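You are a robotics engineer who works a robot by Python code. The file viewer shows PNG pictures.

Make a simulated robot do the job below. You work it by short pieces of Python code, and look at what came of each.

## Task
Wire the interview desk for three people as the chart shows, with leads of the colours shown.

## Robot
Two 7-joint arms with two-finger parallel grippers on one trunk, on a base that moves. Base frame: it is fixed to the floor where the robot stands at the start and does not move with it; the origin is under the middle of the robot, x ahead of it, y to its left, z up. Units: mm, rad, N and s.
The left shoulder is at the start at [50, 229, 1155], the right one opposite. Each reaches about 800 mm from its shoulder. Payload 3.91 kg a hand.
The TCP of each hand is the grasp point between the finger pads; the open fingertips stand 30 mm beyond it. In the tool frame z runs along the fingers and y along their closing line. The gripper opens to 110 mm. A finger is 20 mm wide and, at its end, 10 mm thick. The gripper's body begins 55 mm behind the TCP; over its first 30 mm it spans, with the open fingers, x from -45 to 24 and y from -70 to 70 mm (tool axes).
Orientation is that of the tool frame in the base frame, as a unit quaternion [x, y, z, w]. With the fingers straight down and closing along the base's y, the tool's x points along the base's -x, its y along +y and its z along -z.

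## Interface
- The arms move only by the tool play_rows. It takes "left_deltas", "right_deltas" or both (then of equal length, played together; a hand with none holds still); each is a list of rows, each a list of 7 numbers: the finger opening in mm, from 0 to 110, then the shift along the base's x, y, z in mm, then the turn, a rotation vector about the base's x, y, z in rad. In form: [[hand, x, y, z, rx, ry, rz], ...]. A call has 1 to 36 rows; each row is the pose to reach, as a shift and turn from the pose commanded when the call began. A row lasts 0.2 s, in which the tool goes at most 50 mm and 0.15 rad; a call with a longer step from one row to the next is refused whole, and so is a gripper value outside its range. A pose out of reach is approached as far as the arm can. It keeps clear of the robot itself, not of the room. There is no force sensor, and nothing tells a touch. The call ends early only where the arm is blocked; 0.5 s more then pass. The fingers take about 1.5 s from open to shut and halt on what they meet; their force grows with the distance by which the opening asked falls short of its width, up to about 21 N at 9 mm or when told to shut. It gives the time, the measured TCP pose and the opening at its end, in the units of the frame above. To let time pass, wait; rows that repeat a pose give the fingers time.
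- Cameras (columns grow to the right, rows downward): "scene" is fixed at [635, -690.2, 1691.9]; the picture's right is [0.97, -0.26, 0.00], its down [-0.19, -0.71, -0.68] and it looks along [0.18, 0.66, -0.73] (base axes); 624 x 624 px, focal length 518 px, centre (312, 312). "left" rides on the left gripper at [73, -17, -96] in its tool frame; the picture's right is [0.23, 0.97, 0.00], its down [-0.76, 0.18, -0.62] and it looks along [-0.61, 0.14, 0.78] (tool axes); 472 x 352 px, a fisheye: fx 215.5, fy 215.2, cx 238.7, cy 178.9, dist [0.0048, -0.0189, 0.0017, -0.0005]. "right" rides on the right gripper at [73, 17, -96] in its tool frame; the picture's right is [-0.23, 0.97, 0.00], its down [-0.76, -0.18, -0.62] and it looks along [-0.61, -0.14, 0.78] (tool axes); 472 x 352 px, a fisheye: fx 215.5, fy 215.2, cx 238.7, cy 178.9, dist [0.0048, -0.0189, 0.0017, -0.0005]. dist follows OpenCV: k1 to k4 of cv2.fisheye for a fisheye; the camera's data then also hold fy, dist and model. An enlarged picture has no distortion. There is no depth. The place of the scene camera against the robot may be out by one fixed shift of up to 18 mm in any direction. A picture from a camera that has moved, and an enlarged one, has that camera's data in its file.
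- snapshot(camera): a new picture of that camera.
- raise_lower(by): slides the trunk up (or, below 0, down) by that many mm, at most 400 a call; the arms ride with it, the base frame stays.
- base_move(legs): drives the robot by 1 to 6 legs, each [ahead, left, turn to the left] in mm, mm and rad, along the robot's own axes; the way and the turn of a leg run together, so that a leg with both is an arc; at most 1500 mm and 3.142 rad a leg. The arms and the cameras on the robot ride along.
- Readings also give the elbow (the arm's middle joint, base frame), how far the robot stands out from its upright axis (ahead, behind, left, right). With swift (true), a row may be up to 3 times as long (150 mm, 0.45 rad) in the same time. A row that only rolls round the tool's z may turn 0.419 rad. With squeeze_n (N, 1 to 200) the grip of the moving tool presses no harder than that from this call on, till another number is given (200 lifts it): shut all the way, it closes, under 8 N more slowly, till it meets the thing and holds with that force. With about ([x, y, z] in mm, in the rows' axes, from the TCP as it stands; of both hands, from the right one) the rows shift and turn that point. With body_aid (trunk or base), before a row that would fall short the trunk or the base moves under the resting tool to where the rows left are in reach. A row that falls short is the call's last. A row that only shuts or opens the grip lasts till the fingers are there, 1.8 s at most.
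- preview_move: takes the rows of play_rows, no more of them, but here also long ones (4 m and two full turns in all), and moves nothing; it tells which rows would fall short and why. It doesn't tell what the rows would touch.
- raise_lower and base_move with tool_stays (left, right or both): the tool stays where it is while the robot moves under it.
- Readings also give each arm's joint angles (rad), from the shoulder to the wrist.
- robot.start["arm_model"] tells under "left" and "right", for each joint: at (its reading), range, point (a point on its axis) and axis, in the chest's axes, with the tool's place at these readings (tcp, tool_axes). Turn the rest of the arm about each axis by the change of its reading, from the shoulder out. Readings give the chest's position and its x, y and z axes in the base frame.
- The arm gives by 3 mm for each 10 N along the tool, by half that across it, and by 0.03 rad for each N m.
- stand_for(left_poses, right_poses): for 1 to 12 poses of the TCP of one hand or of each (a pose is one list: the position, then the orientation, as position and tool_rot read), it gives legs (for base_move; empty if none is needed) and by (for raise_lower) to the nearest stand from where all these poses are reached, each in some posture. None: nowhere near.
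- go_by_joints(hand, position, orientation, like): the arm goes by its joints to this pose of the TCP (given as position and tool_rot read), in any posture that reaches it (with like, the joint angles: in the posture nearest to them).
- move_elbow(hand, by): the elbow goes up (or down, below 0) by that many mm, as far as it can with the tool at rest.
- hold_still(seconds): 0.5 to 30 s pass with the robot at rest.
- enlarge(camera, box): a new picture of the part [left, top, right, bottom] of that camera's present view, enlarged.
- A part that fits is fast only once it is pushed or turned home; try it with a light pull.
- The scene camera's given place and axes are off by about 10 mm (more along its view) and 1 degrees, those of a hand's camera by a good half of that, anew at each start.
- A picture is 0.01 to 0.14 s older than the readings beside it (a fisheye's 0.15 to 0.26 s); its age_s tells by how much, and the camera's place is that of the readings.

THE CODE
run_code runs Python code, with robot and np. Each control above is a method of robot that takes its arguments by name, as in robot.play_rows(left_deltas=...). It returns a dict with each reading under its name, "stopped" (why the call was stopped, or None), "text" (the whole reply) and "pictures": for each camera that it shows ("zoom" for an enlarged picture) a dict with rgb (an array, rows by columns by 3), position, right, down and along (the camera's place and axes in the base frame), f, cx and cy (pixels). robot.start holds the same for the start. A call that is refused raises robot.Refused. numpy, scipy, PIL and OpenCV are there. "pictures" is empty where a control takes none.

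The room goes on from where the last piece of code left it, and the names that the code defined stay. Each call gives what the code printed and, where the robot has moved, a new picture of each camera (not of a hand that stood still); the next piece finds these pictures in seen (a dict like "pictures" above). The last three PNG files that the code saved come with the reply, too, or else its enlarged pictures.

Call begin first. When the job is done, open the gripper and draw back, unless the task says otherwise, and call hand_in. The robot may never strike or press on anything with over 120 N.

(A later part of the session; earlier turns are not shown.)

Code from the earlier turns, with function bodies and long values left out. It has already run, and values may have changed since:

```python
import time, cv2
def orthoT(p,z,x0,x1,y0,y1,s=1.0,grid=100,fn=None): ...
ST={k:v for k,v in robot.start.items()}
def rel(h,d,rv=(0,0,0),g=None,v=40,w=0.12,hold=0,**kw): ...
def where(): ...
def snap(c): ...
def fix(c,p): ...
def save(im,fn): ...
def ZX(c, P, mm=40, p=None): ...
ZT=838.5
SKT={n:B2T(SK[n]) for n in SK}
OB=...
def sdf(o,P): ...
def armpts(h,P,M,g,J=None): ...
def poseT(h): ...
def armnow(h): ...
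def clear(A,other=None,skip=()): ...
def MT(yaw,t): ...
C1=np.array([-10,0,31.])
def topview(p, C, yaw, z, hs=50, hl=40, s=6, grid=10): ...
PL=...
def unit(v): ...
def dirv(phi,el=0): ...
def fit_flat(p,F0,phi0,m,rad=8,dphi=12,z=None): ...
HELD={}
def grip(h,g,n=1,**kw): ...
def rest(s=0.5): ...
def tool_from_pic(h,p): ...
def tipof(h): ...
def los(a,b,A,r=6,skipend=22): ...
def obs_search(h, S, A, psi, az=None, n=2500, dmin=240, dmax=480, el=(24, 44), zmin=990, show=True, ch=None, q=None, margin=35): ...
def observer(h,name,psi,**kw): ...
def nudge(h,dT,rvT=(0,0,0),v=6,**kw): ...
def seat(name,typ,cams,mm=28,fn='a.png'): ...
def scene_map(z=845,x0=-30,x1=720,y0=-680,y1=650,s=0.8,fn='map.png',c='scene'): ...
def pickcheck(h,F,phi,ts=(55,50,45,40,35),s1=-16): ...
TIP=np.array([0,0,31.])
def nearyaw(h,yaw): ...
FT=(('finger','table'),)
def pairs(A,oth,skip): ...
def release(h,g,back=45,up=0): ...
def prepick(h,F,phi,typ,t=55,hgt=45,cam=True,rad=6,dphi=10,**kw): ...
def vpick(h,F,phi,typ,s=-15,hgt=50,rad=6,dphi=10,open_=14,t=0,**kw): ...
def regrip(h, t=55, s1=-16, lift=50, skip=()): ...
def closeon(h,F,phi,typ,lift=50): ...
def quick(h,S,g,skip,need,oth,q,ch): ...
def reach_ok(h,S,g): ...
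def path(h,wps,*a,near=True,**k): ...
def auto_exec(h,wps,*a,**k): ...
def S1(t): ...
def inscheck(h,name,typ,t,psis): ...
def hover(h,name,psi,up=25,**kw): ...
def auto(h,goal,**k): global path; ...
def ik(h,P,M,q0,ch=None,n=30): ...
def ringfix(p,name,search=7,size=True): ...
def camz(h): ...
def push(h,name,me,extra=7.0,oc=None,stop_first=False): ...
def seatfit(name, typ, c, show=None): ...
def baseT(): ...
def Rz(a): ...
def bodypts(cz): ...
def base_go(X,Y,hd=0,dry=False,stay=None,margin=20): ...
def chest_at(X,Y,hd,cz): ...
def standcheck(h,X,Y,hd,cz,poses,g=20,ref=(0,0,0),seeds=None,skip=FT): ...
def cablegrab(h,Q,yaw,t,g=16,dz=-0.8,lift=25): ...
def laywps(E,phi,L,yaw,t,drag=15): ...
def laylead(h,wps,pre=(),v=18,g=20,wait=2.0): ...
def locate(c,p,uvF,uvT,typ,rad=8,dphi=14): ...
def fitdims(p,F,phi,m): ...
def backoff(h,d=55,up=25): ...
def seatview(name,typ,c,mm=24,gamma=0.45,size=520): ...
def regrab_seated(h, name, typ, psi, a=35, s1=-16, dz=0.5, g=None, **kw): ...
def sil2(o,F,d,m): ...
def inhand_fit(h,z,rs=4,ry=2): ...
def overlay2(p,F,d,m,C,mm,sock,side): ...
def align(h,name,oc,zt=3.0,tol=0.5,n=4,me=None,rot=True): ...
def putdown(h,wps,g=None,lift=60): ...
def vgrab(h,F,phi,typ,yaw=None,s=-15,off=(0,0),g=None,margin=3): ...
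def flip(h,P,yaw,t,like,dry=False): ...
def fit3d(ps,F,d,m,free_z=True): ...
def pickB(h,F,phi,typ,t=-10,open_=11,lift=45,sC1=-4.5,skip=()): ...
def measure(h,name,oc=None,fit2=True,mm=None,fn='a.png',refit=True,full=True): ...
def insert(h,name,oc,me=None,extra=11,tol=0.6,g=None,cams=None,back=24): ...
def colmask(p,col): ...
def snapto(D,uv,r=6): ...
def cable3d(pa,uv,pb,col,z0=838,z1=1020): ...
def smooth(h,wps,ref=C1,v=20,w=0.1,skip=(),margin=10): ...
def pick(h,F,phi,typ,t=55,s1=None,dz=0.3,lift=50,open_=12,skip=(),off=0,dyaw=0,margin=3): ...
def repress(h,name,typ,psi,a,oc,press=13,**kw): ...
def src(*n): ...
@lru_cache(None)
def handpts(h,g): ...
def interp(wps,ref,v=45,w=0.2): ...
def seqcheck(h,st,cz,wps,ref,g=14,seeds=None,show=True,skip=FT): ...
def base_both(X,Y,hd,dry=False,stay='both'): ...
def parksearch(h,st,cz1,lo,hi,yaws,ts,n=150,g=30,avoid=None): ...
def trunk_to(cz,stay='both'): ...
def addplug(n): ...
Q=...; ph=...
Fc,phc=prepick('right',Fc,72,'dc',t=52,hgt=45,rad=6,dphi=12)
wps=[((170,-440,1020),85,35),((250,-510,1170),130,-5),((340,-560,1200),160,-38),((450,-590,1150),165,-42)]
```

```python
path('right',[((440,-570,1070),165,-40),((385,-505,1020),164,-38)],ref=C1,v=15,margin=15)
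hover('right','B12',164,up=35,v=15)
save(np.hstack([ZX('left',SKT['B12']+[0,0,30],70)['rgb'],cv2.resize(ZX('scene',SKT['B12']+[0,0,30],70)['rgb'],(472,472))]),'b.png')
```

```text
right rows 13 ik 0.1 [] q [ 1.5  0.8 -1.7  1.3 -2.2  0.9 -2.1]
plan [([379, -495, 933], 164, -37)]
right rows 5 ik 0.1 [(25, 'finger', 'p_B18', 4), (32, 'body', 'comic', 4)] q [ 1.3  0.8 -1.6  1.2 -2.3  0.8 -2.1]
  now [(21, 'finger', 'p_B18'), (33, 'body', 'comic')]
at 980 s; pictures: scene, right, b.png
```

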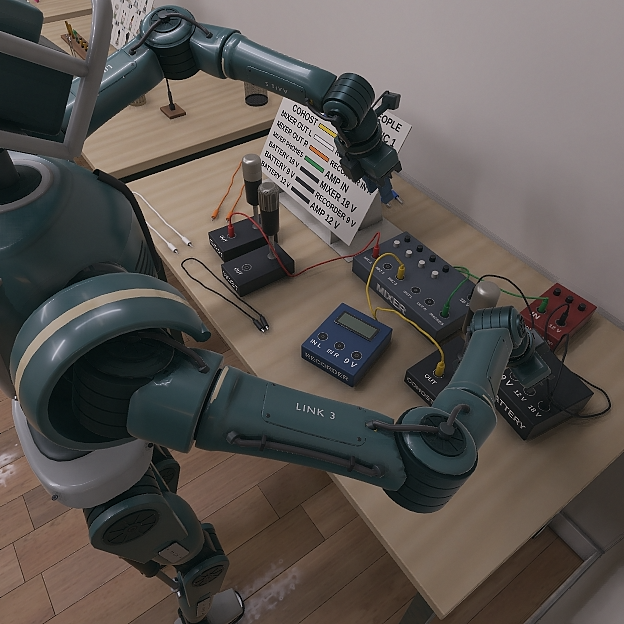

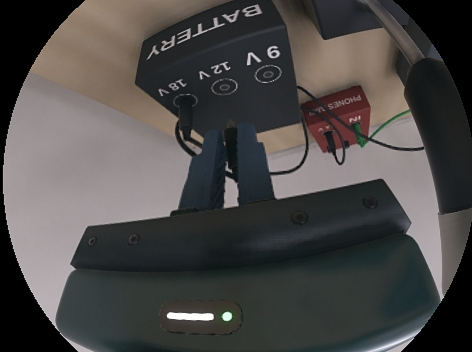

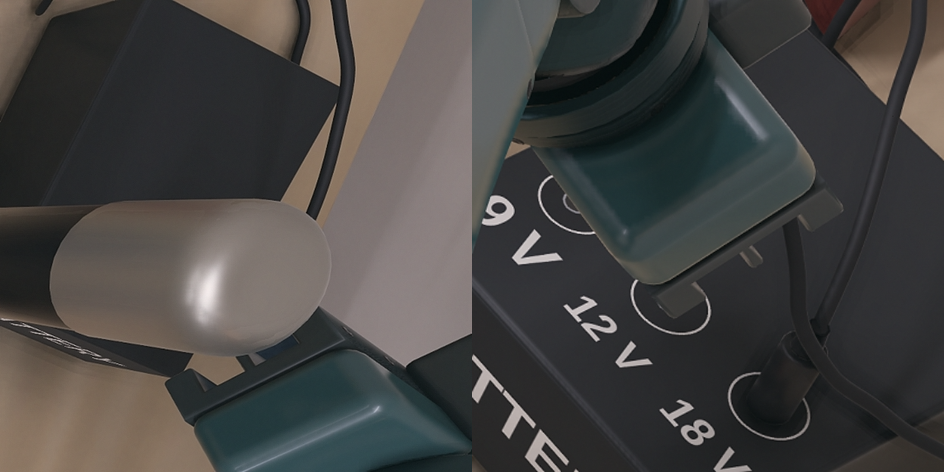

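```python
H=HELD['right']; a=np.degrees(np.arctan2(H['d'][0],H['d'][2]))
path('right',[(SKT['B12']+[0,0,15],164,-a)],ref=tipof('right'),v=10,margin=5); rest(1)
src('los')
out=obs_search('left',SKT['B12'],armnow('right'),164,az=(60,125),n=5000,dmax=620,el=(22,48))
```

```text
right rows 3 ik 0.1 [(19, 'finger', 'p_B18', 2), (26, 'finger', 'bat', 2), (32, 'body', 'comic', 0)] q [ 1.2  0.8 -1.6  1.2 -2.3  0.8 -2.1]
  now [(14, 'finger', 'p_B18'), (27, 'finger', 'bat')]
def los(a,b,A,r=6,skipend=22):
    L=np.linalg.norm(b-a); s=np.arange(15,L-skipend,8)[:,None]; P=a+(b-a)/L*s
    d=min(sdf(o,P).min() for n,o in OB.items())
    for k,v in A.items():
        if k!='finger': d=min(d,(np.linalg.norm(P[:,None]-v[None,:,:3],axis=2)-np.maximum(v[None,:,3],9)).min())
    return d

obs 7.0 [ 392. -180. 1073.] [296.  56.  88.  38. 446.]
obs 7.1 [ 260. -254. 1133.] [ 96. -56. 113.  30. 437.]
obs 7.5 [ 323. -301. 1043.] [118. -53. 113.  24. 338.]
at 982 s; pictures: scene, right
```

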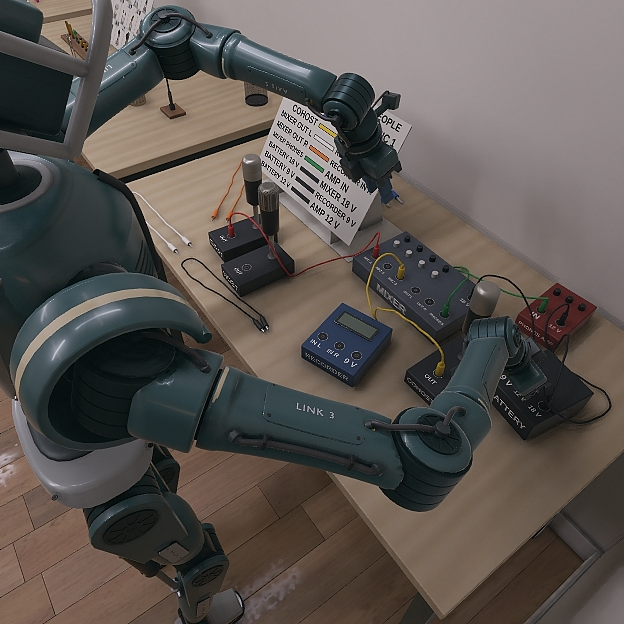

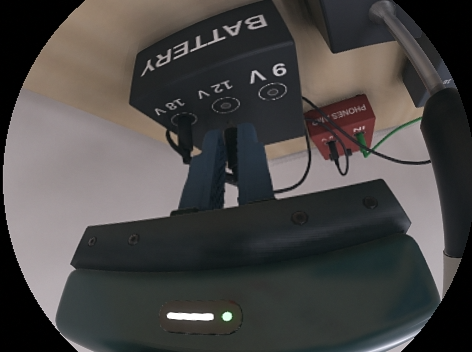

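```python
x=out[0]; auto('left',(x[1],x[2],x[3]),g=110,tries=40,margin=30,v=40,w=0.14); rest(1)
me=measure('right','B12','left')
save(np.clip(255*(me['im']/255.)**0.55,0,255).astype(np.uint8),'a.png')
```

```text
plan [([392, -180, 1073], -64, 56)]
left rows 9 ik 0.3 [] q [ 1.3  0.1 -1.3  0.7 -1.2  0.7 -0.9]
own ([-0.04, 0.13, -0.36], 1.02) ring (90, 10.24) e [ 0.1  1.6 13.5] | side [ 0.  -0.4 -0.4] sc 0.75 ring 90 e [ 0.2  1.6 13.5] axis [ 0.7 -0.4]
at 986 s; pictures: scene, left, a.png
```

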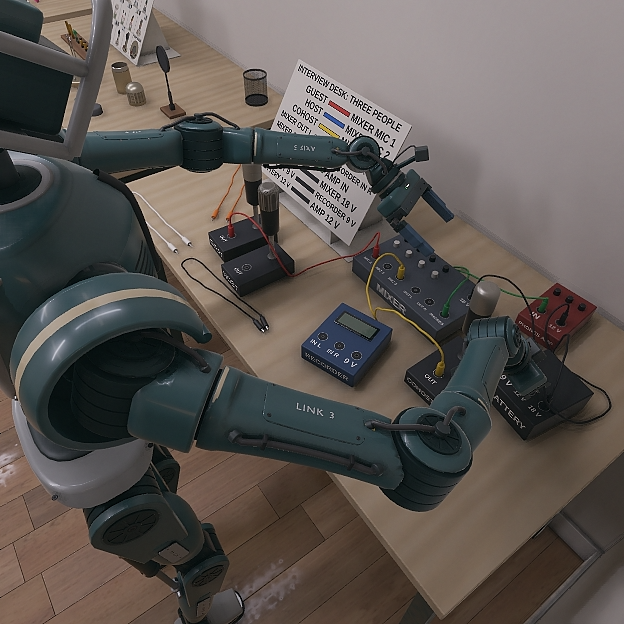

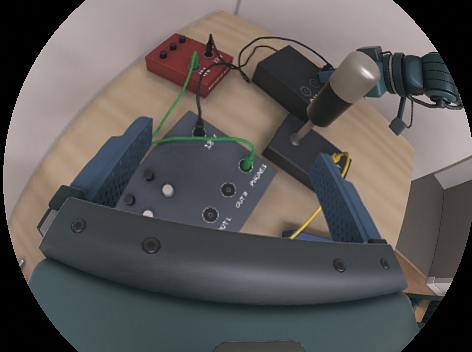

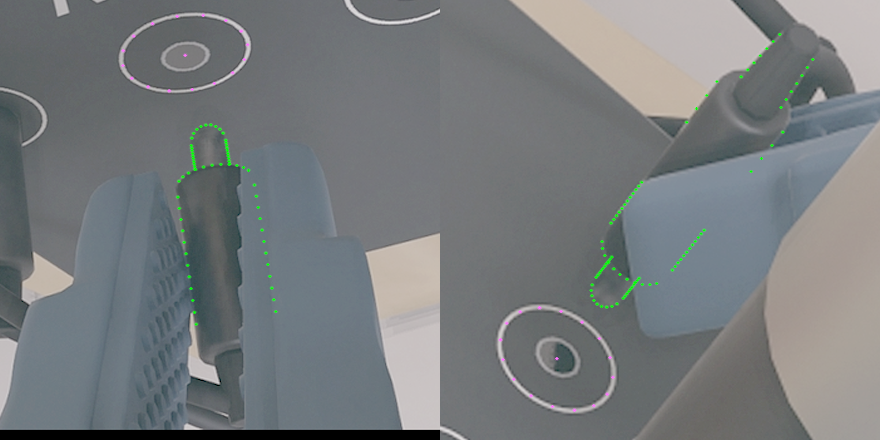

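```python
insert('right','B12','left',me=me,extra=11,tol=0.6,cams=['right','left'],g=20)
save(np.hstack([seatview('B12','dc',c,gamma=.45,size=450) for c in ('right','left')]),'b.png')
```

```text
own None ring (82, 10.18) e [-1.2 -0.   2.6] | side [ 0.1  0.  -0. ] sc 0.81 ring 71 e [-1.1 -0.1  2.5] axis [-0.1  0.1]
own None ring (81, 10.2) e [-0.4 -0.4  2.7] | side [-0.1  0.  -0.1] sc 0.79 ring 70 e [-0.5 -0.4  2.7] axis [-0.2  0.2]
own None ring (82, 10.14) e [0.2 0.4 2.6] | side [ 0.   0.1 -0.3] sc 0.79 ring 68 e [0.2 0.4 2.6] axis [-0.2  0.2]
own None ring (66, 10.17) e [ 0.9 -0.2 -3.2] axis [ 0.1 -0.2]
need 12.4 cmd/travel [(8.5, 5.8), (15.4, 7.9), (17.4, 12.0), (19.4, 12.1), (21.4, 12.6), (23.4, 13.0)]
right elev 31 ring (71, np.float64(10.21))
left elev 38 ring (72, np.float64(10.25))
right elev 31 ring (71, np.float64(10.21))
left elev 38 ring (72, np.float64(10.25))
at 1000 s; pictures: scene, right, a.png, b.png
```

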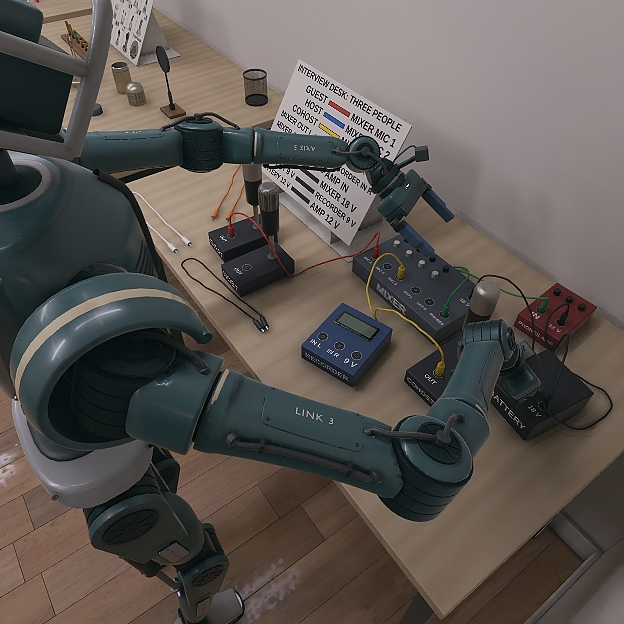

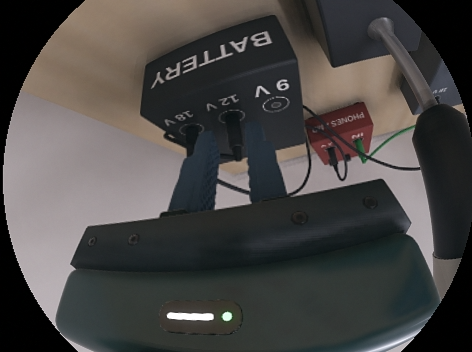

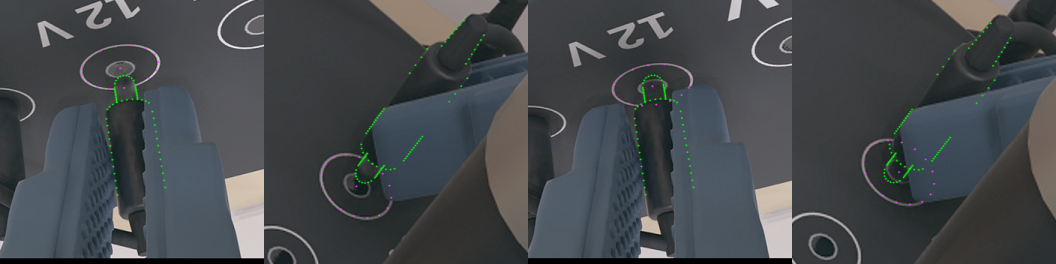

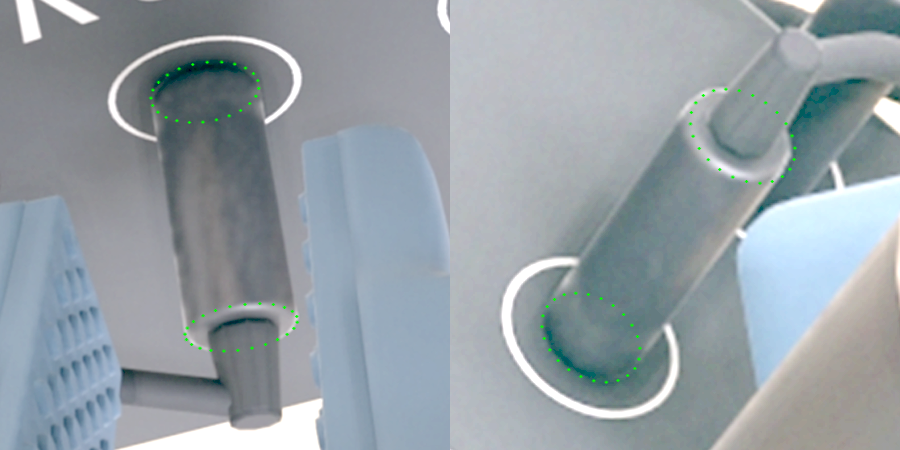

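```python
addplug('B12')
backoff('right',45,40)
path('right',[((250,-510,1080),110,0),((200,-500,1110),30,40)],g=30,v=30)
auto('left',((70,-35,ZT+90),-92,15),g=60,ref=TIP); rest()
z=ZX('left',np.array([70,-40,845.]),70); save(topview(z,(70,-30),0,ZT+6,hs=50,hl=60,s=7),'a.png'); save(z['rgb'],'b.png'); where()
```

```text
right rows 5 ik 0.1 [(14, 'finger', 'p_B12', 0), (21, 'finger', 'p_B18', 0), (33, 'body', 'comic', 0), (38, 'finger', 'bat', 0)] q [ 1.4  0.9 -1.6  1.5 -2.3  1.  -2. ]
right rows 24 ik 0.0 [] q [ 1.3  1.5 -1.4  1.9 -1.5  0.8 -0.1]
plan [([70, -35, 928], -92, 15)]
left rows 13 ik 0.2 [] q [ 1.3  0.8 -1.7  2.1 -1.9  1.1 -0.3]
left T [ 69.3 -25.9 958.4] z [-0.02 -0.26 -0.96] x [-0.04 -0.96  0.26] g 59.9 elb [   5.  295. 1252.] q [ 1.47  0.75 -1.95  2.06 -1.79  0.96 -0.26]
right T [ 202.3 -501.5 1108.7] z [ 0.56  0.32 -0.76] x [0.66 0.38 0.64] g 30.6 elb [-186. -664. 1263.] q [ 1.06  1.44 -1.11  1.86 -1.55  0.85 -0.15]
base T [-287. -126.] hd -0.3 chest z 1285.5 t 1010.1
at 1010 s; pictures: scene, right, left, a.png, b.png
```

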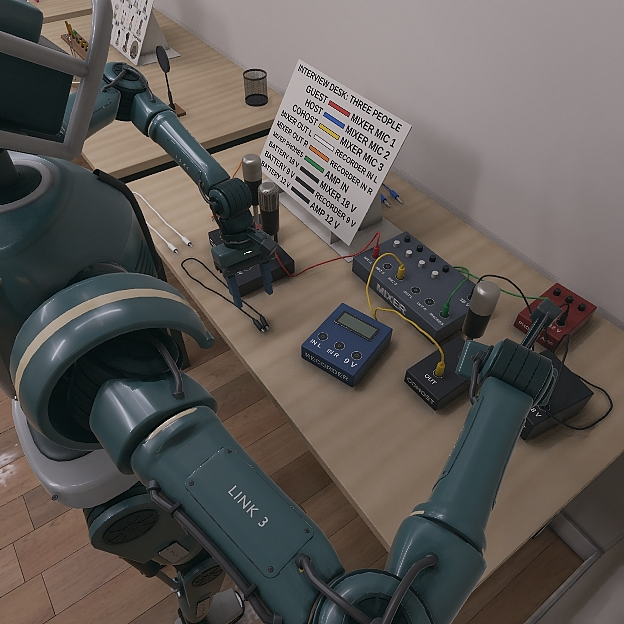

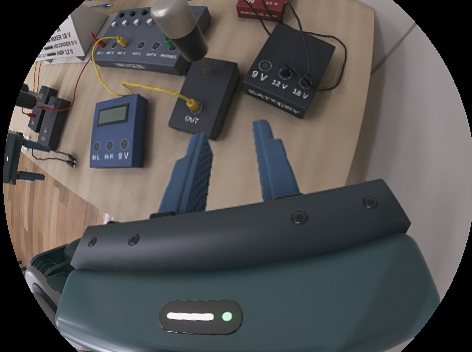

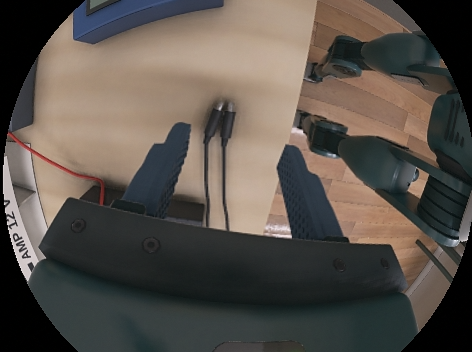

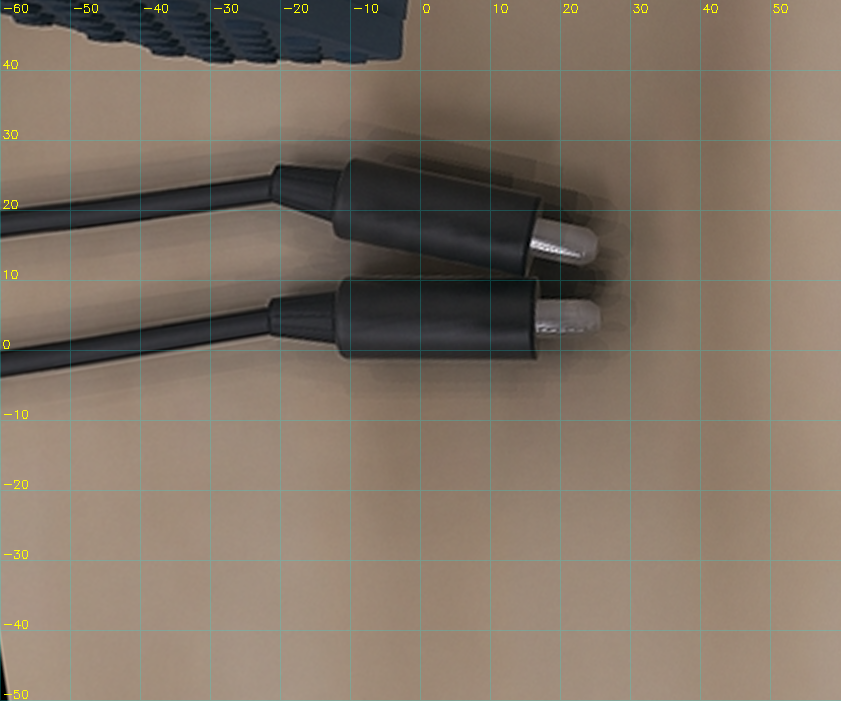

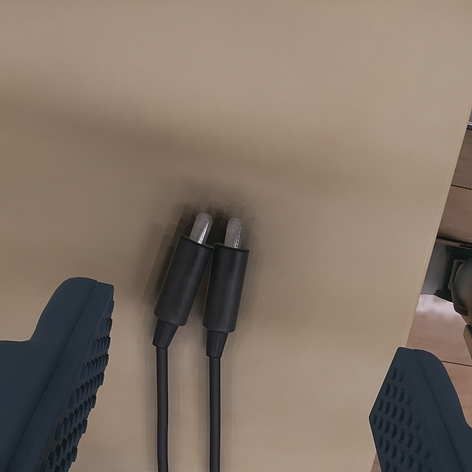

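```python
path('left',[((72.5,5,ZT+25),-84,0)],g=8,ref=TIP,v=15,skip=FT,margin=3); rest()
z=ZX('left',np.array([75,-10,845.]),55); P,M=tool_from_pic('left',z); print(P+M@TIP,poseT('left')[0]+poseT('left')[1]@TIP)
save(topview(z,(70,-10),0,ZT+4,hs=40,hl=50,s=8),'a.png')
```

```text
left rows 6 ik 0.1 [] q [ 1.2  0.7 -1.8  1.9 -2.   1.2 -0.1]
[ 73.63   6.74 864.76] [ 73.78   5.28 865.5 ]
at 1012 s; pictures: scene, left, a.png
```

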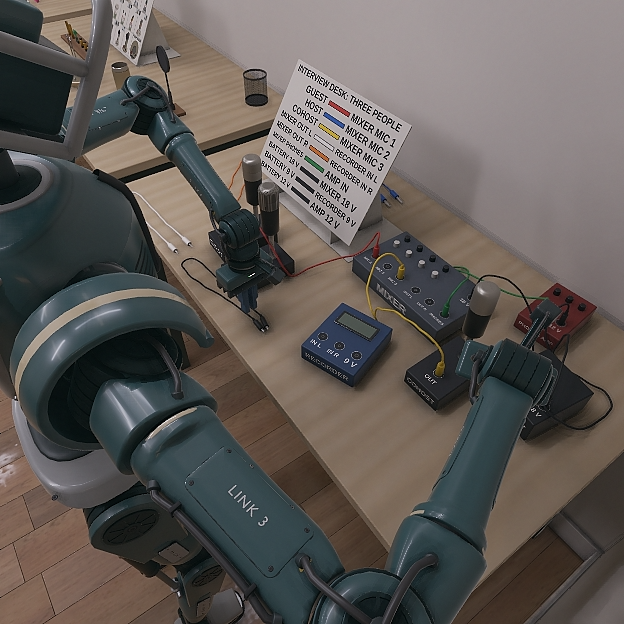

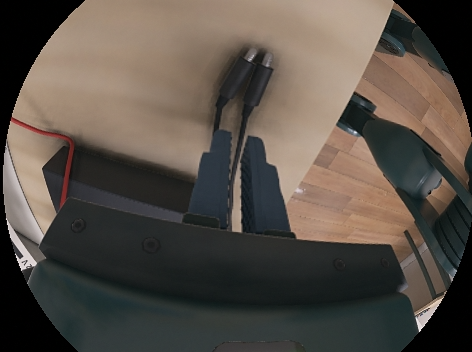

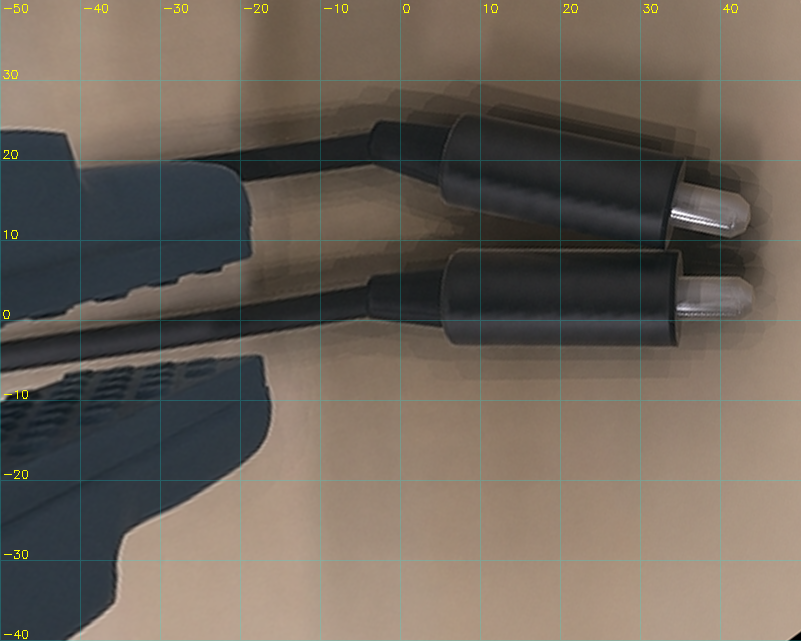

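```python
nudge('left',(-3,0,-10),v=6); P,M=poseT('left'); zt=(P+M@TIP)[2]; nudge('left',(0,0,ZT+0.3-zt),v=5); P,M=poseT('left'); print(P+M@TIP)
grip('left',0,2); print(ST['left_grip_width'])
path('left',[((70,5,ZT+3),-86,0),((45,-10,ZT+3),-92,0),((42,-25,ZT+1),-92,0)],ref=TIP,v=6,skip=FT,margin=3)
grip('left',16,2); rel('left',(0,0,55),v=15); grip('left',50,1); rest()
z=ZX('left',np.array([60,-50,845.]),70); save(topview(z,(60,-45),0,ZT+6,hs=55,hl=60,s=7),'a.png')
```

```text
[ 69.33   4.91 838.4 ]
3.0
left rows 10 ik 0.2 [] q [ 1.1  0.6 -1.8  1.9 -2.1  1.3 -0.1]
t: 1018.4
left_position: [687.0, 41.4, 870.2]
left_tool_rot: [0.81, -0.587, 0.001, -0.004]
left_grip_width: 2.9
left_joint angles: [1.337, 0.527, -2.094, 1.929, -2.044, 1.075, -0.01]
left_elbow: [586.5, 278.1, 1210.8]
right_position: [997.6, -357.4, 1109.2]
right_tool_rot: [0.852, 0.394, 0.311, -0.145]
right_grip_width: 30.6
right_joint angles: [1.082, 1.435, -1.136, 1.862, -1.546, 0.845, -0.152]
right_elbow: [688.1, -644.4, 1262.6]
left joints allow a turn about the tool's z of: [3.142, -3.84]
trunk travel left (down, up): [-505.0, -2.0]
robot x, y, heading: [409.8, -172.2, 0.342]
stands out: [530.0, 295.0, 439.0, 593.0]
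chest position: [407.8, -175.2, 1285.4]
chest axes: [[0.9427, 0.3335, 0.0004], [-0.3335, 0.9427, -0.0007], [-0.0006, 0.0005, 1.0]]
Traceback (most recent call last):
  File "code173", line 3, in <module>
    path('left',[((70,5,ZT+3),-86,0),((45,-10,ZT+3),-92,0),((42,-25,ZT+1),-92,0)],ref=TIP,v=6,skip=FT,margin=3)
    ~~~~^^^^^^^^^^^^^^^^^^^^^^^^^^^^^^^^^^^^^^^^^^^^^^^^^^^^^^^^^^^^^^^^^^^^^^^^^^^^^^^^^^^^^^^^^^^^^^^^^^^^^^^
  File "code40", line 9, in path
    return _path(h,out,*a,**k)
  File "code22", line 112, in path
    if r['stopped'] or e>tol: print(r['text']); raise Exception('off by %.1f'%e)
                                                ^^^^^^^^^^^^^^^^^^^^^^^^^^^^^^^^
Exception: off by 6.4
at 1019 s; pictures: scene, left
```

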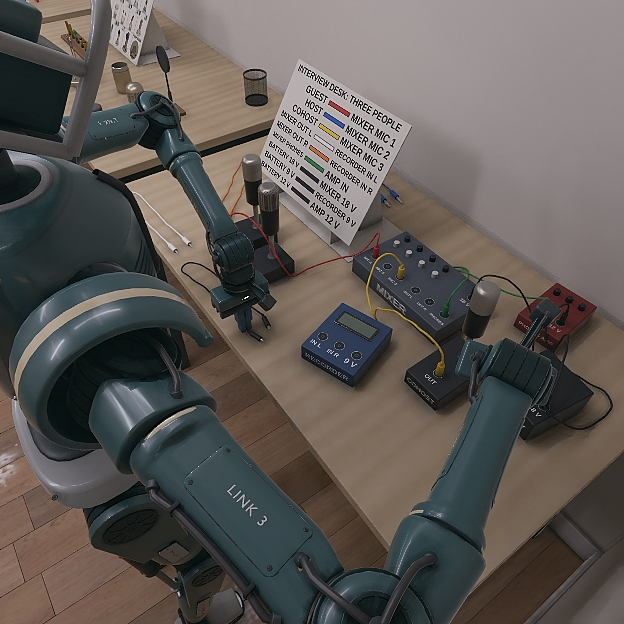

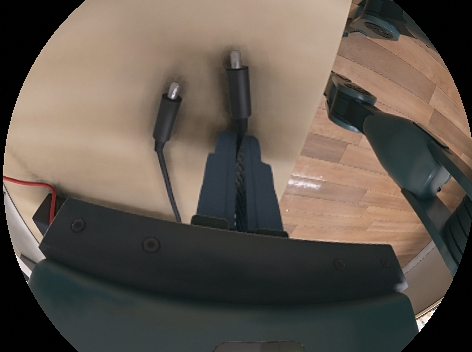

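```python
P,M=poseT('left'); print(P+M@TIP)
grip('left',16,2); rel('left',(0,0,55),v=15); grip('left',50,1); rest(); P,M=poseT('left'); print(P+M@TIP)
z=ZX('left',np.array([60,-50,845.]),70); save(topview(z,(60,-45),0,ZT+6,hs=55,hl=60,s=7),'a.png')
```

```text
[ 46.19 -19.88 839.2 ]
[ 45.11 -23.77 890.8 ]
at 1022 s; pictures: scene, left, a.png
```

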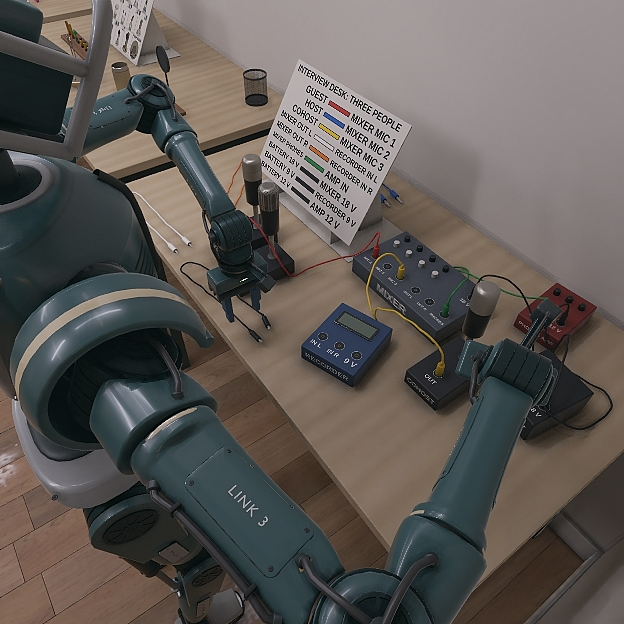

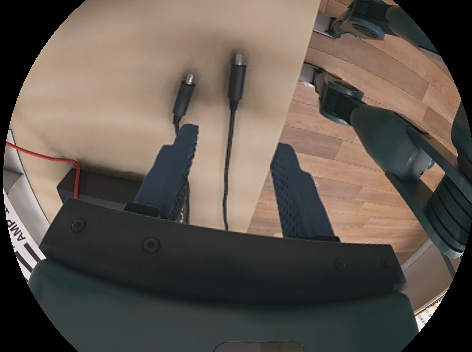

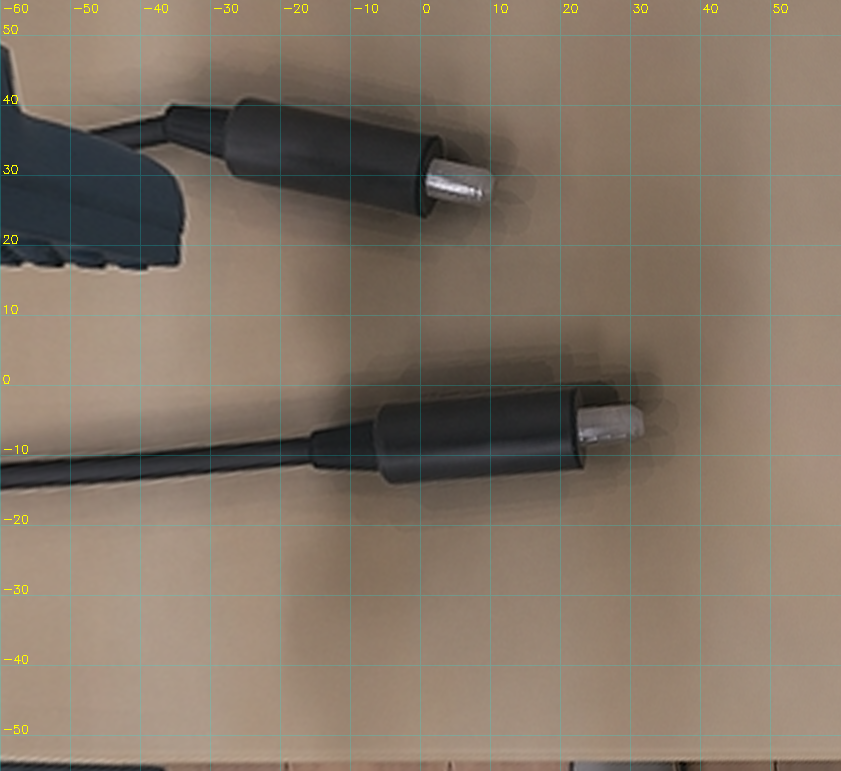

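```python
Fa=np.array([53.7,-67.5,844.45]); pha=-85
pickcheck('left',Fa,pha,(50,45,40)); inscheck('left','R9','dc',48,(150,170,190,210,230))
Fa,pha=prepick('left',Fa,pha,'dc',t=48,hgt=45)
pick('left',Fa,pha,'dc',t=48,lift=55,open_=11); where()
```

```text
50 [(11, 'body', 'hostbase'), (29, 'body', 'table'), (37, 'wrist', 'hostbase')]
45 [(17, 'body', 'hostbase'), (37, 'body', 'table'), (46, 'wrist', 'hostbase')]
40 [(25, 'body', 'hostbase'), (44, 'body', 'table'), (55, 'wrist', 'hostbase')]
R9 150 [(50, 'finger', 'table'), (54, 'body', 'rec'), (74, 'cam', 'rec')]
R9 170 [(50, 'finger', 'table'), (54, 'body', 'rec'), (88, 'finger', 'cobase')]
R9 190 [(50, 'finger', 'table'), (59, 'body', 'rec'), (86, 'finger', 'cobase')]
R9 210 [(50, 'finger', 'table'), (62, 'body', 'rec'), (86, 'finger', 'cobase')]
R9 230 [(50, 'finger', 'table'), (62, 'body', 'rec'), (79, 'finger', 'cobase')]
plan [([52, -54, 884], -85, 48)]
left rows 8 ik 0.3 [] q [ 0.9  1.  -1.7  2.  -1.6  0.4 -0.8]
plug [ 53.9 -70.1 844.4] -85.4 1.31
48 [(15, 'body', 'hostbase'), (33, 'body', 'table'), (41, 'wrist', 'hostbase')]
left rows 4 ik 0.2 [(23, 'body', 'hostbase', 3)] q [ 1.   0.9 -1.8  1.9 -1.5  0.3 -0.9]
correct [0.2 0.9] score 1.3
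fit [ 57.4 -70.1 844.4] -84.8 1.1
width 10.5 10.5 refit ([0.02, 0.07, 0.16], 1.79) F [ 5.1 -1.  40.9] d [0.67 0.   0.75]
left T [ 52.7 -33.3 921.8] z [ 0.06 -0.74 -0.67] x [ 0.05 -0.67  0.74] g 10.5 elb [ -59.  342. 1206.] q [ 1.18  0.96 -1.96  1.99 -1.43  0.3  -0.85]
right T [ 203.7 -501.4 1107.6] z [ 0.56  0.32 -0.76] x [0.66 0.38 0.64] g 30.6 elb [-185. -663. 1263.] q [ 1.08  1.44 -1.13  1.86 -1.54  0.85 -0.15]
base T [-287. -126.] hd -0.3 chest z 1284.6 t 1030.9
at 1031 s; pictures: scene, left, a.png, b.png
```

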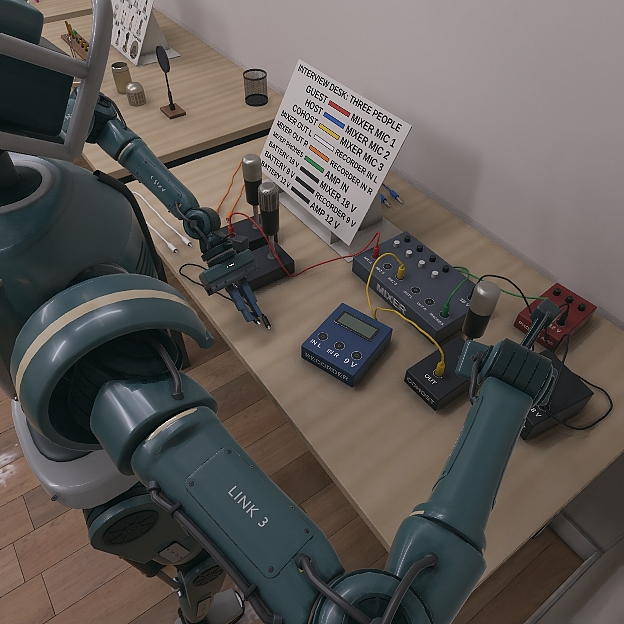

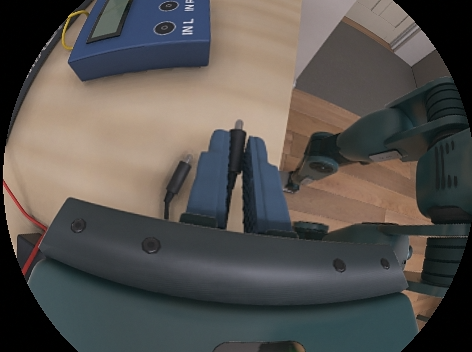

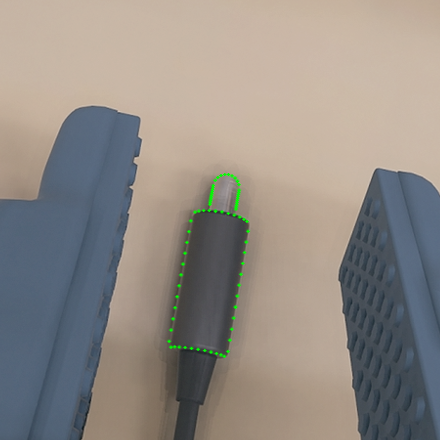

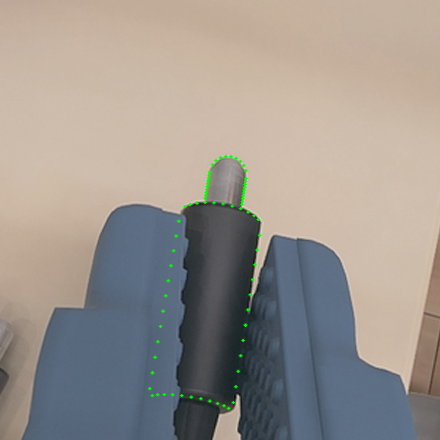

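```python
path('left',[((50,-150,950),-110,25),((90,-230,980),-150,-10),((160,-243,965),-168,-40)],ref=C1,v=16,w=0.09,margin=15)
hover('left','R9',-168,up=15,v=12)
observer('right','R9',192,az=(255,305)); rest(1)
me=measure('left','R9','right'); where()
```

```text
left rows 27 ik 0.1 [] q [ 1.5 -0.3 -2.   1.5 -2.2  1.5 -1. ]
plan [([176, -240, 899], -168, -42)]
left rows 4 ik 0.0 [(27, 'finger', 'rec', 3)] q [ 1.4 -0.3 -2.1  1.4 -2.3  1.4 -1. ]
obs 4.4 [ 178. -365. 1034.] [309. -54. 285.  32. 279.]
obs 5.4 [ 227. -411. 1059.] [255. -56. 270.  31. 328.]
obs 5.5 [ 215. -433. 1075.] [280. -45. 277.  33. 376.]
plan [([178, -365, 1034], -51, -54)]
right rows 16 ik 0.2 [] q [ 1.3  0.7 -1.6  1.1 -0.8  1.7  1.1]
own ([0.12, 0.05, 0.41], 1.24) ring (90, 10.29) e [-0.8  4.  13.9] | side [ 0.2 -0.1  0.7] sc 1.51 ring 90 e [-0.6  4.1 13.8] axis [-0.1  0.2]
left T [ 154.2 -240.7  941.1] z [ 0.65  0.14 -0.75] x [-0.73 -0.16 -0.66] g 10.5 elb [  51.   -3. 1221.] q [ 1.4  -0.27 -2.07  1.38 -2.34  1.43 -1.  ]
right T [ 177.9 -365.6 1034.1] z [-0.51  0.62 -0.59] x [ 0.38 -0.46 -0.81] g 109.7 elb [ -18. -549. 1183.] q [ 1.12  0.71 -1.19  1.05 -1.02  1.83  1.24]
base T [-287. -126.] hd -0.3 chest z 1283.5 t 1043.2
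at 1043 s; pictures: scene, right, left, a.png
```

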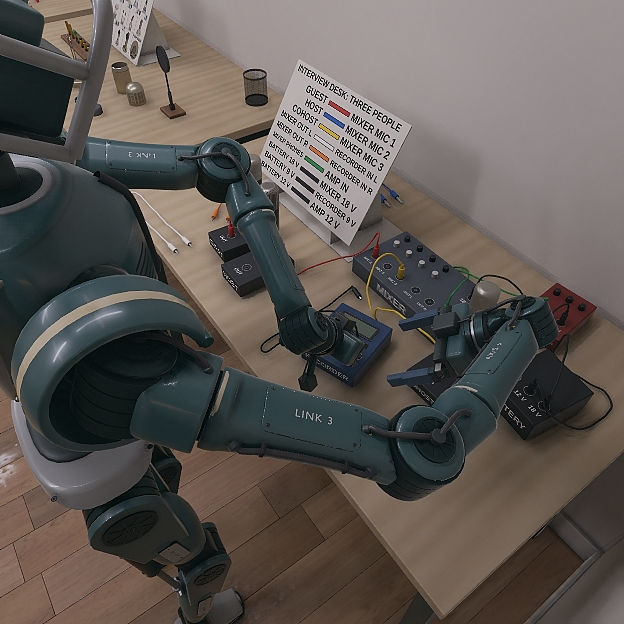

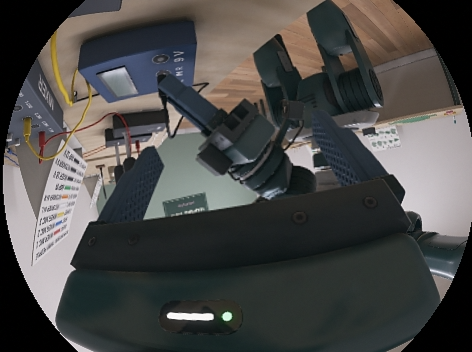

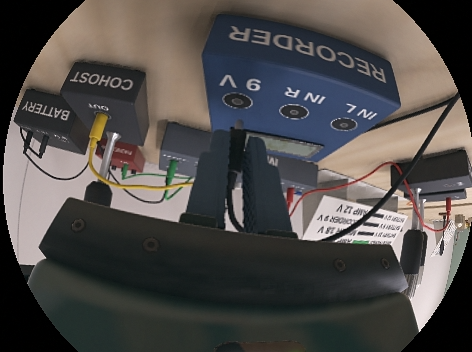

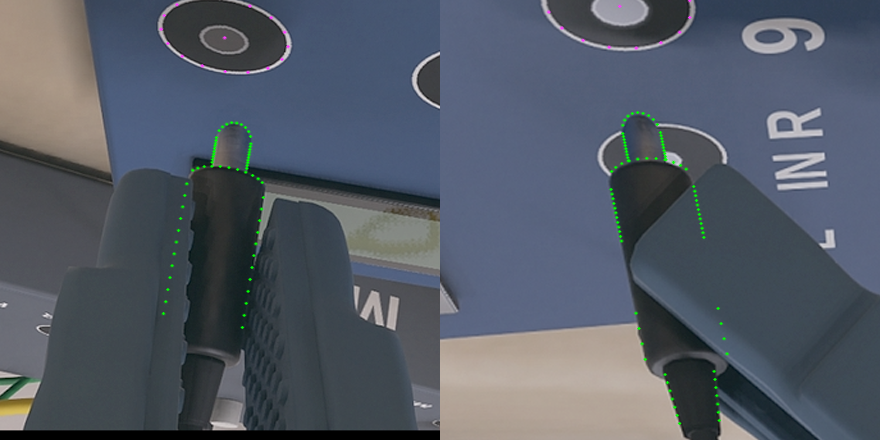

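```python
insert('left','R9','right',me=me,extra=11,tol=0.6)
```

```text
own None ring (83, 10.4) e [ 0.2 -1.6  3.4] | side [0.3 0.  0.5] sc 1.48 ring 82 e [ 0.4 -1.5  3.3] axis [-0.2  0.3]
own None ring (82, 10.37) e [-0.4 -0.9  2.1] | side [-0.2 -0.2  0.4] sc 1.51 ring 82 e [-0.6 -1.   2.2] axis [-0.1  0.2]
own None ring (83, 10.33) e [ 0.1 -0.1  3.1] | side [ 0.  -0.1  0.4] sc 1.44 ring 82 e [ 0.1 -0.1  3.1] axis [-0.1  0.3]
own None ring (82, 10.41) e [ 0.1 -0.1 -2.9] axis [0.1 0.2]
need 12.9 cmd/travel [(9.0, 6.7), (15.9, 11.9), (17.9, 12.8), (19.9, 13.4), (21.9, 13.8), (23.9, 14.7)]
left elev 26 ring (72, np.float64(10.51))
right elev 33 ring (72, np.float64(10.36))
at 1057 s; pictures: scene, left, a.png, b.png
```

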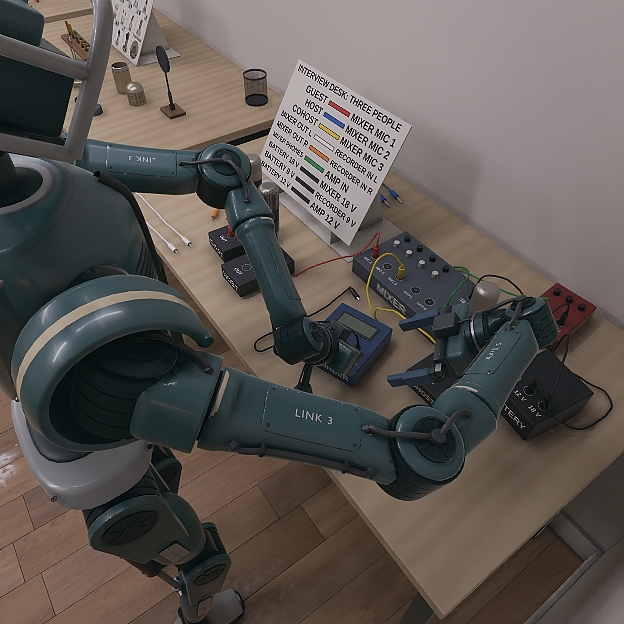

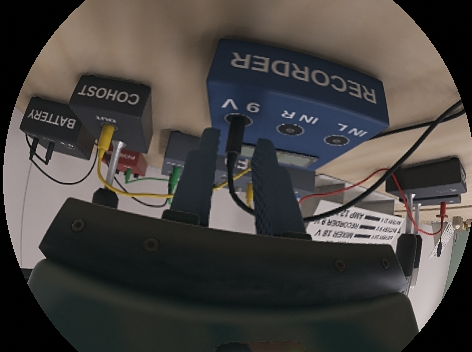

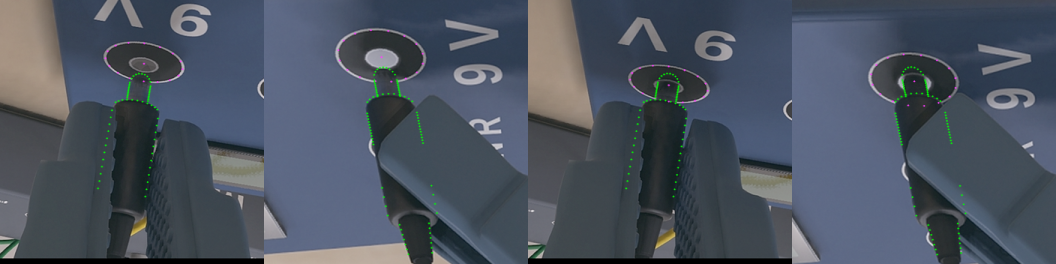

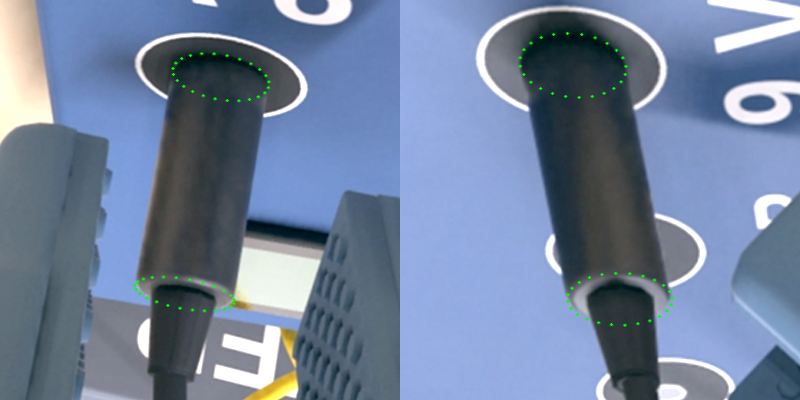

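```python
addplug('R9')
backoff('left',70,5)
auto('right',((170,-470,1100),20,35),g=60)
auto('left',((250,-40,ZT+170),-92,20),g=60,ref=TIP,pre=[((90,-250,1080),-160,-20)]); rest()
p=fix('left',snap('left')); save(orthoT(p,845,0,420,-300,120,1.8),'a.png'); where()
```

```text
left rows 4 ik 0.0 [(21, 'finger', 'p_R9', 0), (34, 'finger', 'rec', 0)] q [ 1.5 -0.3 -2.   1.6 -2.2  1.6 -0.9]
plan [([170, -470, 1100], 20, 35)]
right rows 17 ik 0.1 [] q [ 1.4  1.5 -1.5  2.1 -1.8  0.9  0.3]
plan [([90, -250, 1080], -160, -20), ([250, -40, 1008], -92, 20)]
left rows 16 ik 0.2 [] q [ 1.5  0.6 -1.6  1.4 -1.4  1.2 -0.8]
left T [ 250.   -32.4 1037.6] z [-0.01 -0.34 -0.94] x [-0.04 -0.94  0.34] g 59.4 elb [  34.  237. 1215.] q [ 1.29  0.52 -1.34  1.36 -1.58  1.37 -0.82]
right T [ 169.4 -470.  1098.1] z [ 0.54  0.2  -0.82] x [0.77 0.28 0.58] g 60.7 elb [-187. -664. 1267.] q [ 1.15  1.45 -1.23  2.08 -1.84  0.94  0.34]
base T [-287. -126.] hd -0.3 chest z 1285.4 t 1066.6
at 1067 s; pictures: scene, right, left, a.png
```

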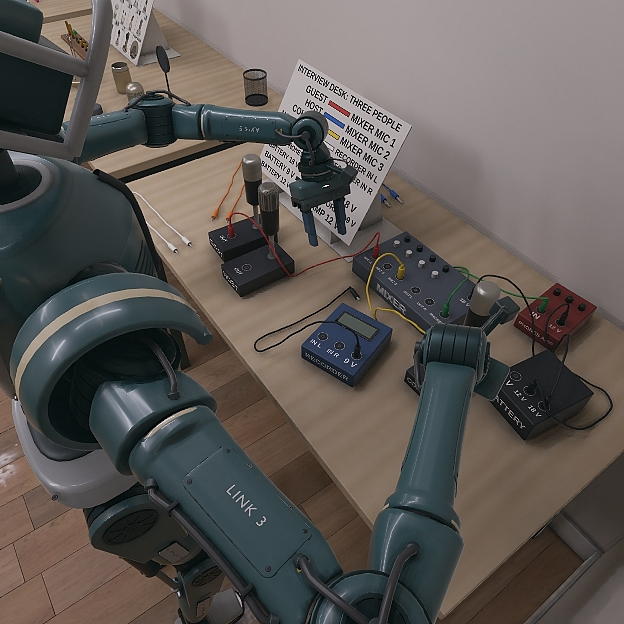

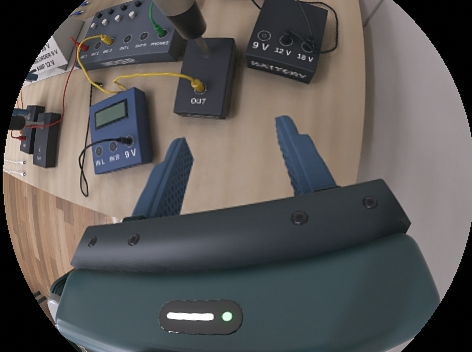

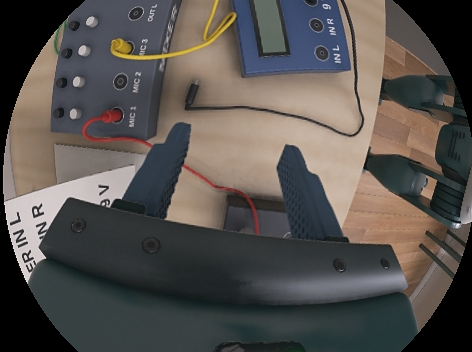

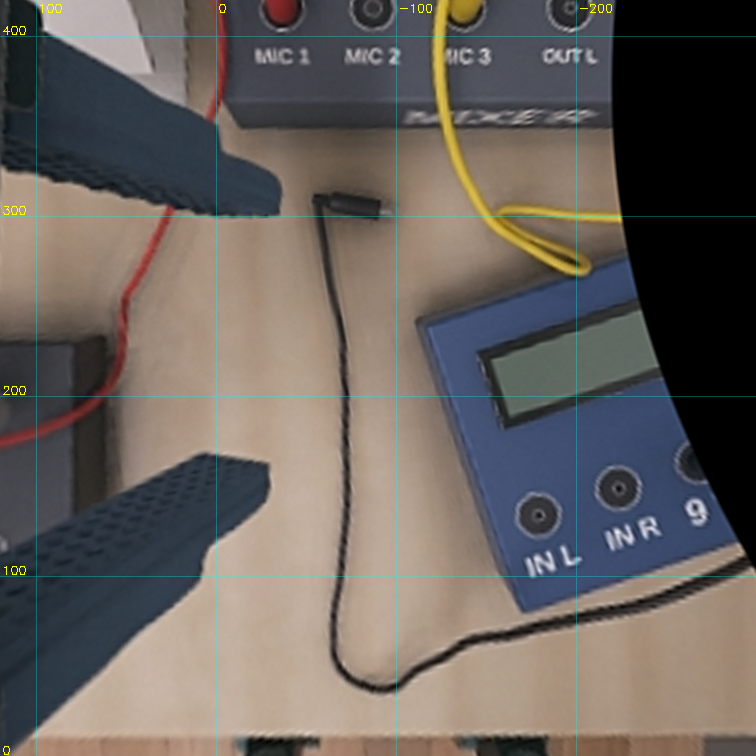

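```python
OB['p_B12']=('cap',SKT['B12']+[0,0,5],SKT['B12']+[0,0,23],6); OB['p_B12b']=('cap',SKT['B12']+[0,0,23],SKT['B12']+[0,0,36],3.5)
def inscheck2(h,name,typ,t,psis,g=20):
    m=PL[typ]; M0=MT(0,t); Fh=M0.T@(np.array([-S1(t),0,m['R']-0.3])+M0@C1)
    for psi in psis:
        M=MT(psi,t-90); P=SKT[name]-M@Fh; own=[k for k in OB if k in('mixer','rec','bat','amp','cobase','hostbase','guestbase') and sdf(OB[k],SKT[name][None]-[0,0,3])[0]<0][0]
        print(h,name,t,psi,[(round(d),k,n) for d,k,n in clear(armpts(h,P,M,g),None,(('finger',own),))[:3]])
for t in(48,42): inscheck2('left','B9','dc',t,(180,185,190,195))
F0=np.array([303,-91,844.45]); z=ZX('left',F0,50); Fa,pha,s_=fit_flat(z,F0,-97,PL['dc'],rad=8,dphi=12); print(Fa,pha,s_)
pickcheck('left',Fa,pha,(45,40,35))
for F_,ph in[((270,-100),-97),((260,-100),-110),((200,-60),-45),((200,-40),-10),((60,-120),-90)]:
    print(F_,ph); pickcheck('left',np.array([*F_,844.45]),ph,(44,))
```

```text
left B9 48 180 [(8, 'body', 'comic'), (9, 'finger', 'p_B12b'), (11, 'finger', 'p_B12')]
left B9 48 185 [(7, 'finger', 'p_B12b'), (10, 'finger', 'p_B12'), (13, 'body', 'comic')]
left B9 48 190 [(5, 'finger', 'p_B12b'), (9, 'finger', 'p_B12'), (19, 'body', 'comic')]
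left B9 48 195 [(3, 'finger', 'p_B12b'), (7, 'finger', 'p_B12'), (26, 'body', 'comic')]
left B9 42 180 [(10, 'finger', 'p_B12b'), (11, 'finger', 'p_B12'), (11, 'body', 'comic')]
left B9 42 185 [(8, 'finger', 'p_B12b'), (10, 'finger', 'p_B12'), (18, 'body', 'comic')]
left B9 42 190 [(5, 'finger', 'p_B12b'), (9, 'finger', 'p_B12'), (25, 'body', 'comic')]
left B9 42 195 [(3, 'finger', 'p_B12b'), (7, 'finger', 'p_B12'), (31, 'finger', 'p_B18')]
[302.73 -90.28 844.45] -100.70926704690827 1.16
45 [(-3, 'body', 'mixer'), (-3, 'body', 'chart'), (-2, 'finger', 'mixer')]
40 [(1, 'finger', 'mixer'), (3, 'body', 'chart'), (3, 'body', 'mixer')]
35 [(2, 'body', 'p_MIC1'), (2, 'finger', 'mixer'), (5, 'body', 'mixer')]
(270, -100) -97
44 [(-1, 'body', 'mixer'), (14, 'body', 'chart'), (16, 'finger', 'rec')]
(260, -100) -110
44 [(-2, 'body', 'mixer'), (18, 'finger', 'rec'), (21, 'body', 'chart')]
(200, -60) -45
44 [(15, 'body', 'hostbase'), (37, 'body', 'hostmic'), (39, 'body', 'table')]
(200, -40) -10
44 [(21, 'body', 'hostbase'), (39, 'body', 'table'), (54, 'body', 'rec')]
(60, -120) -90
44 [(39, 'body', 'table'), (43, 'finger', 'rec'), (60, 'body', 'hostbase')]
at 1067 s; pictures: 1975_zoom.png
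```

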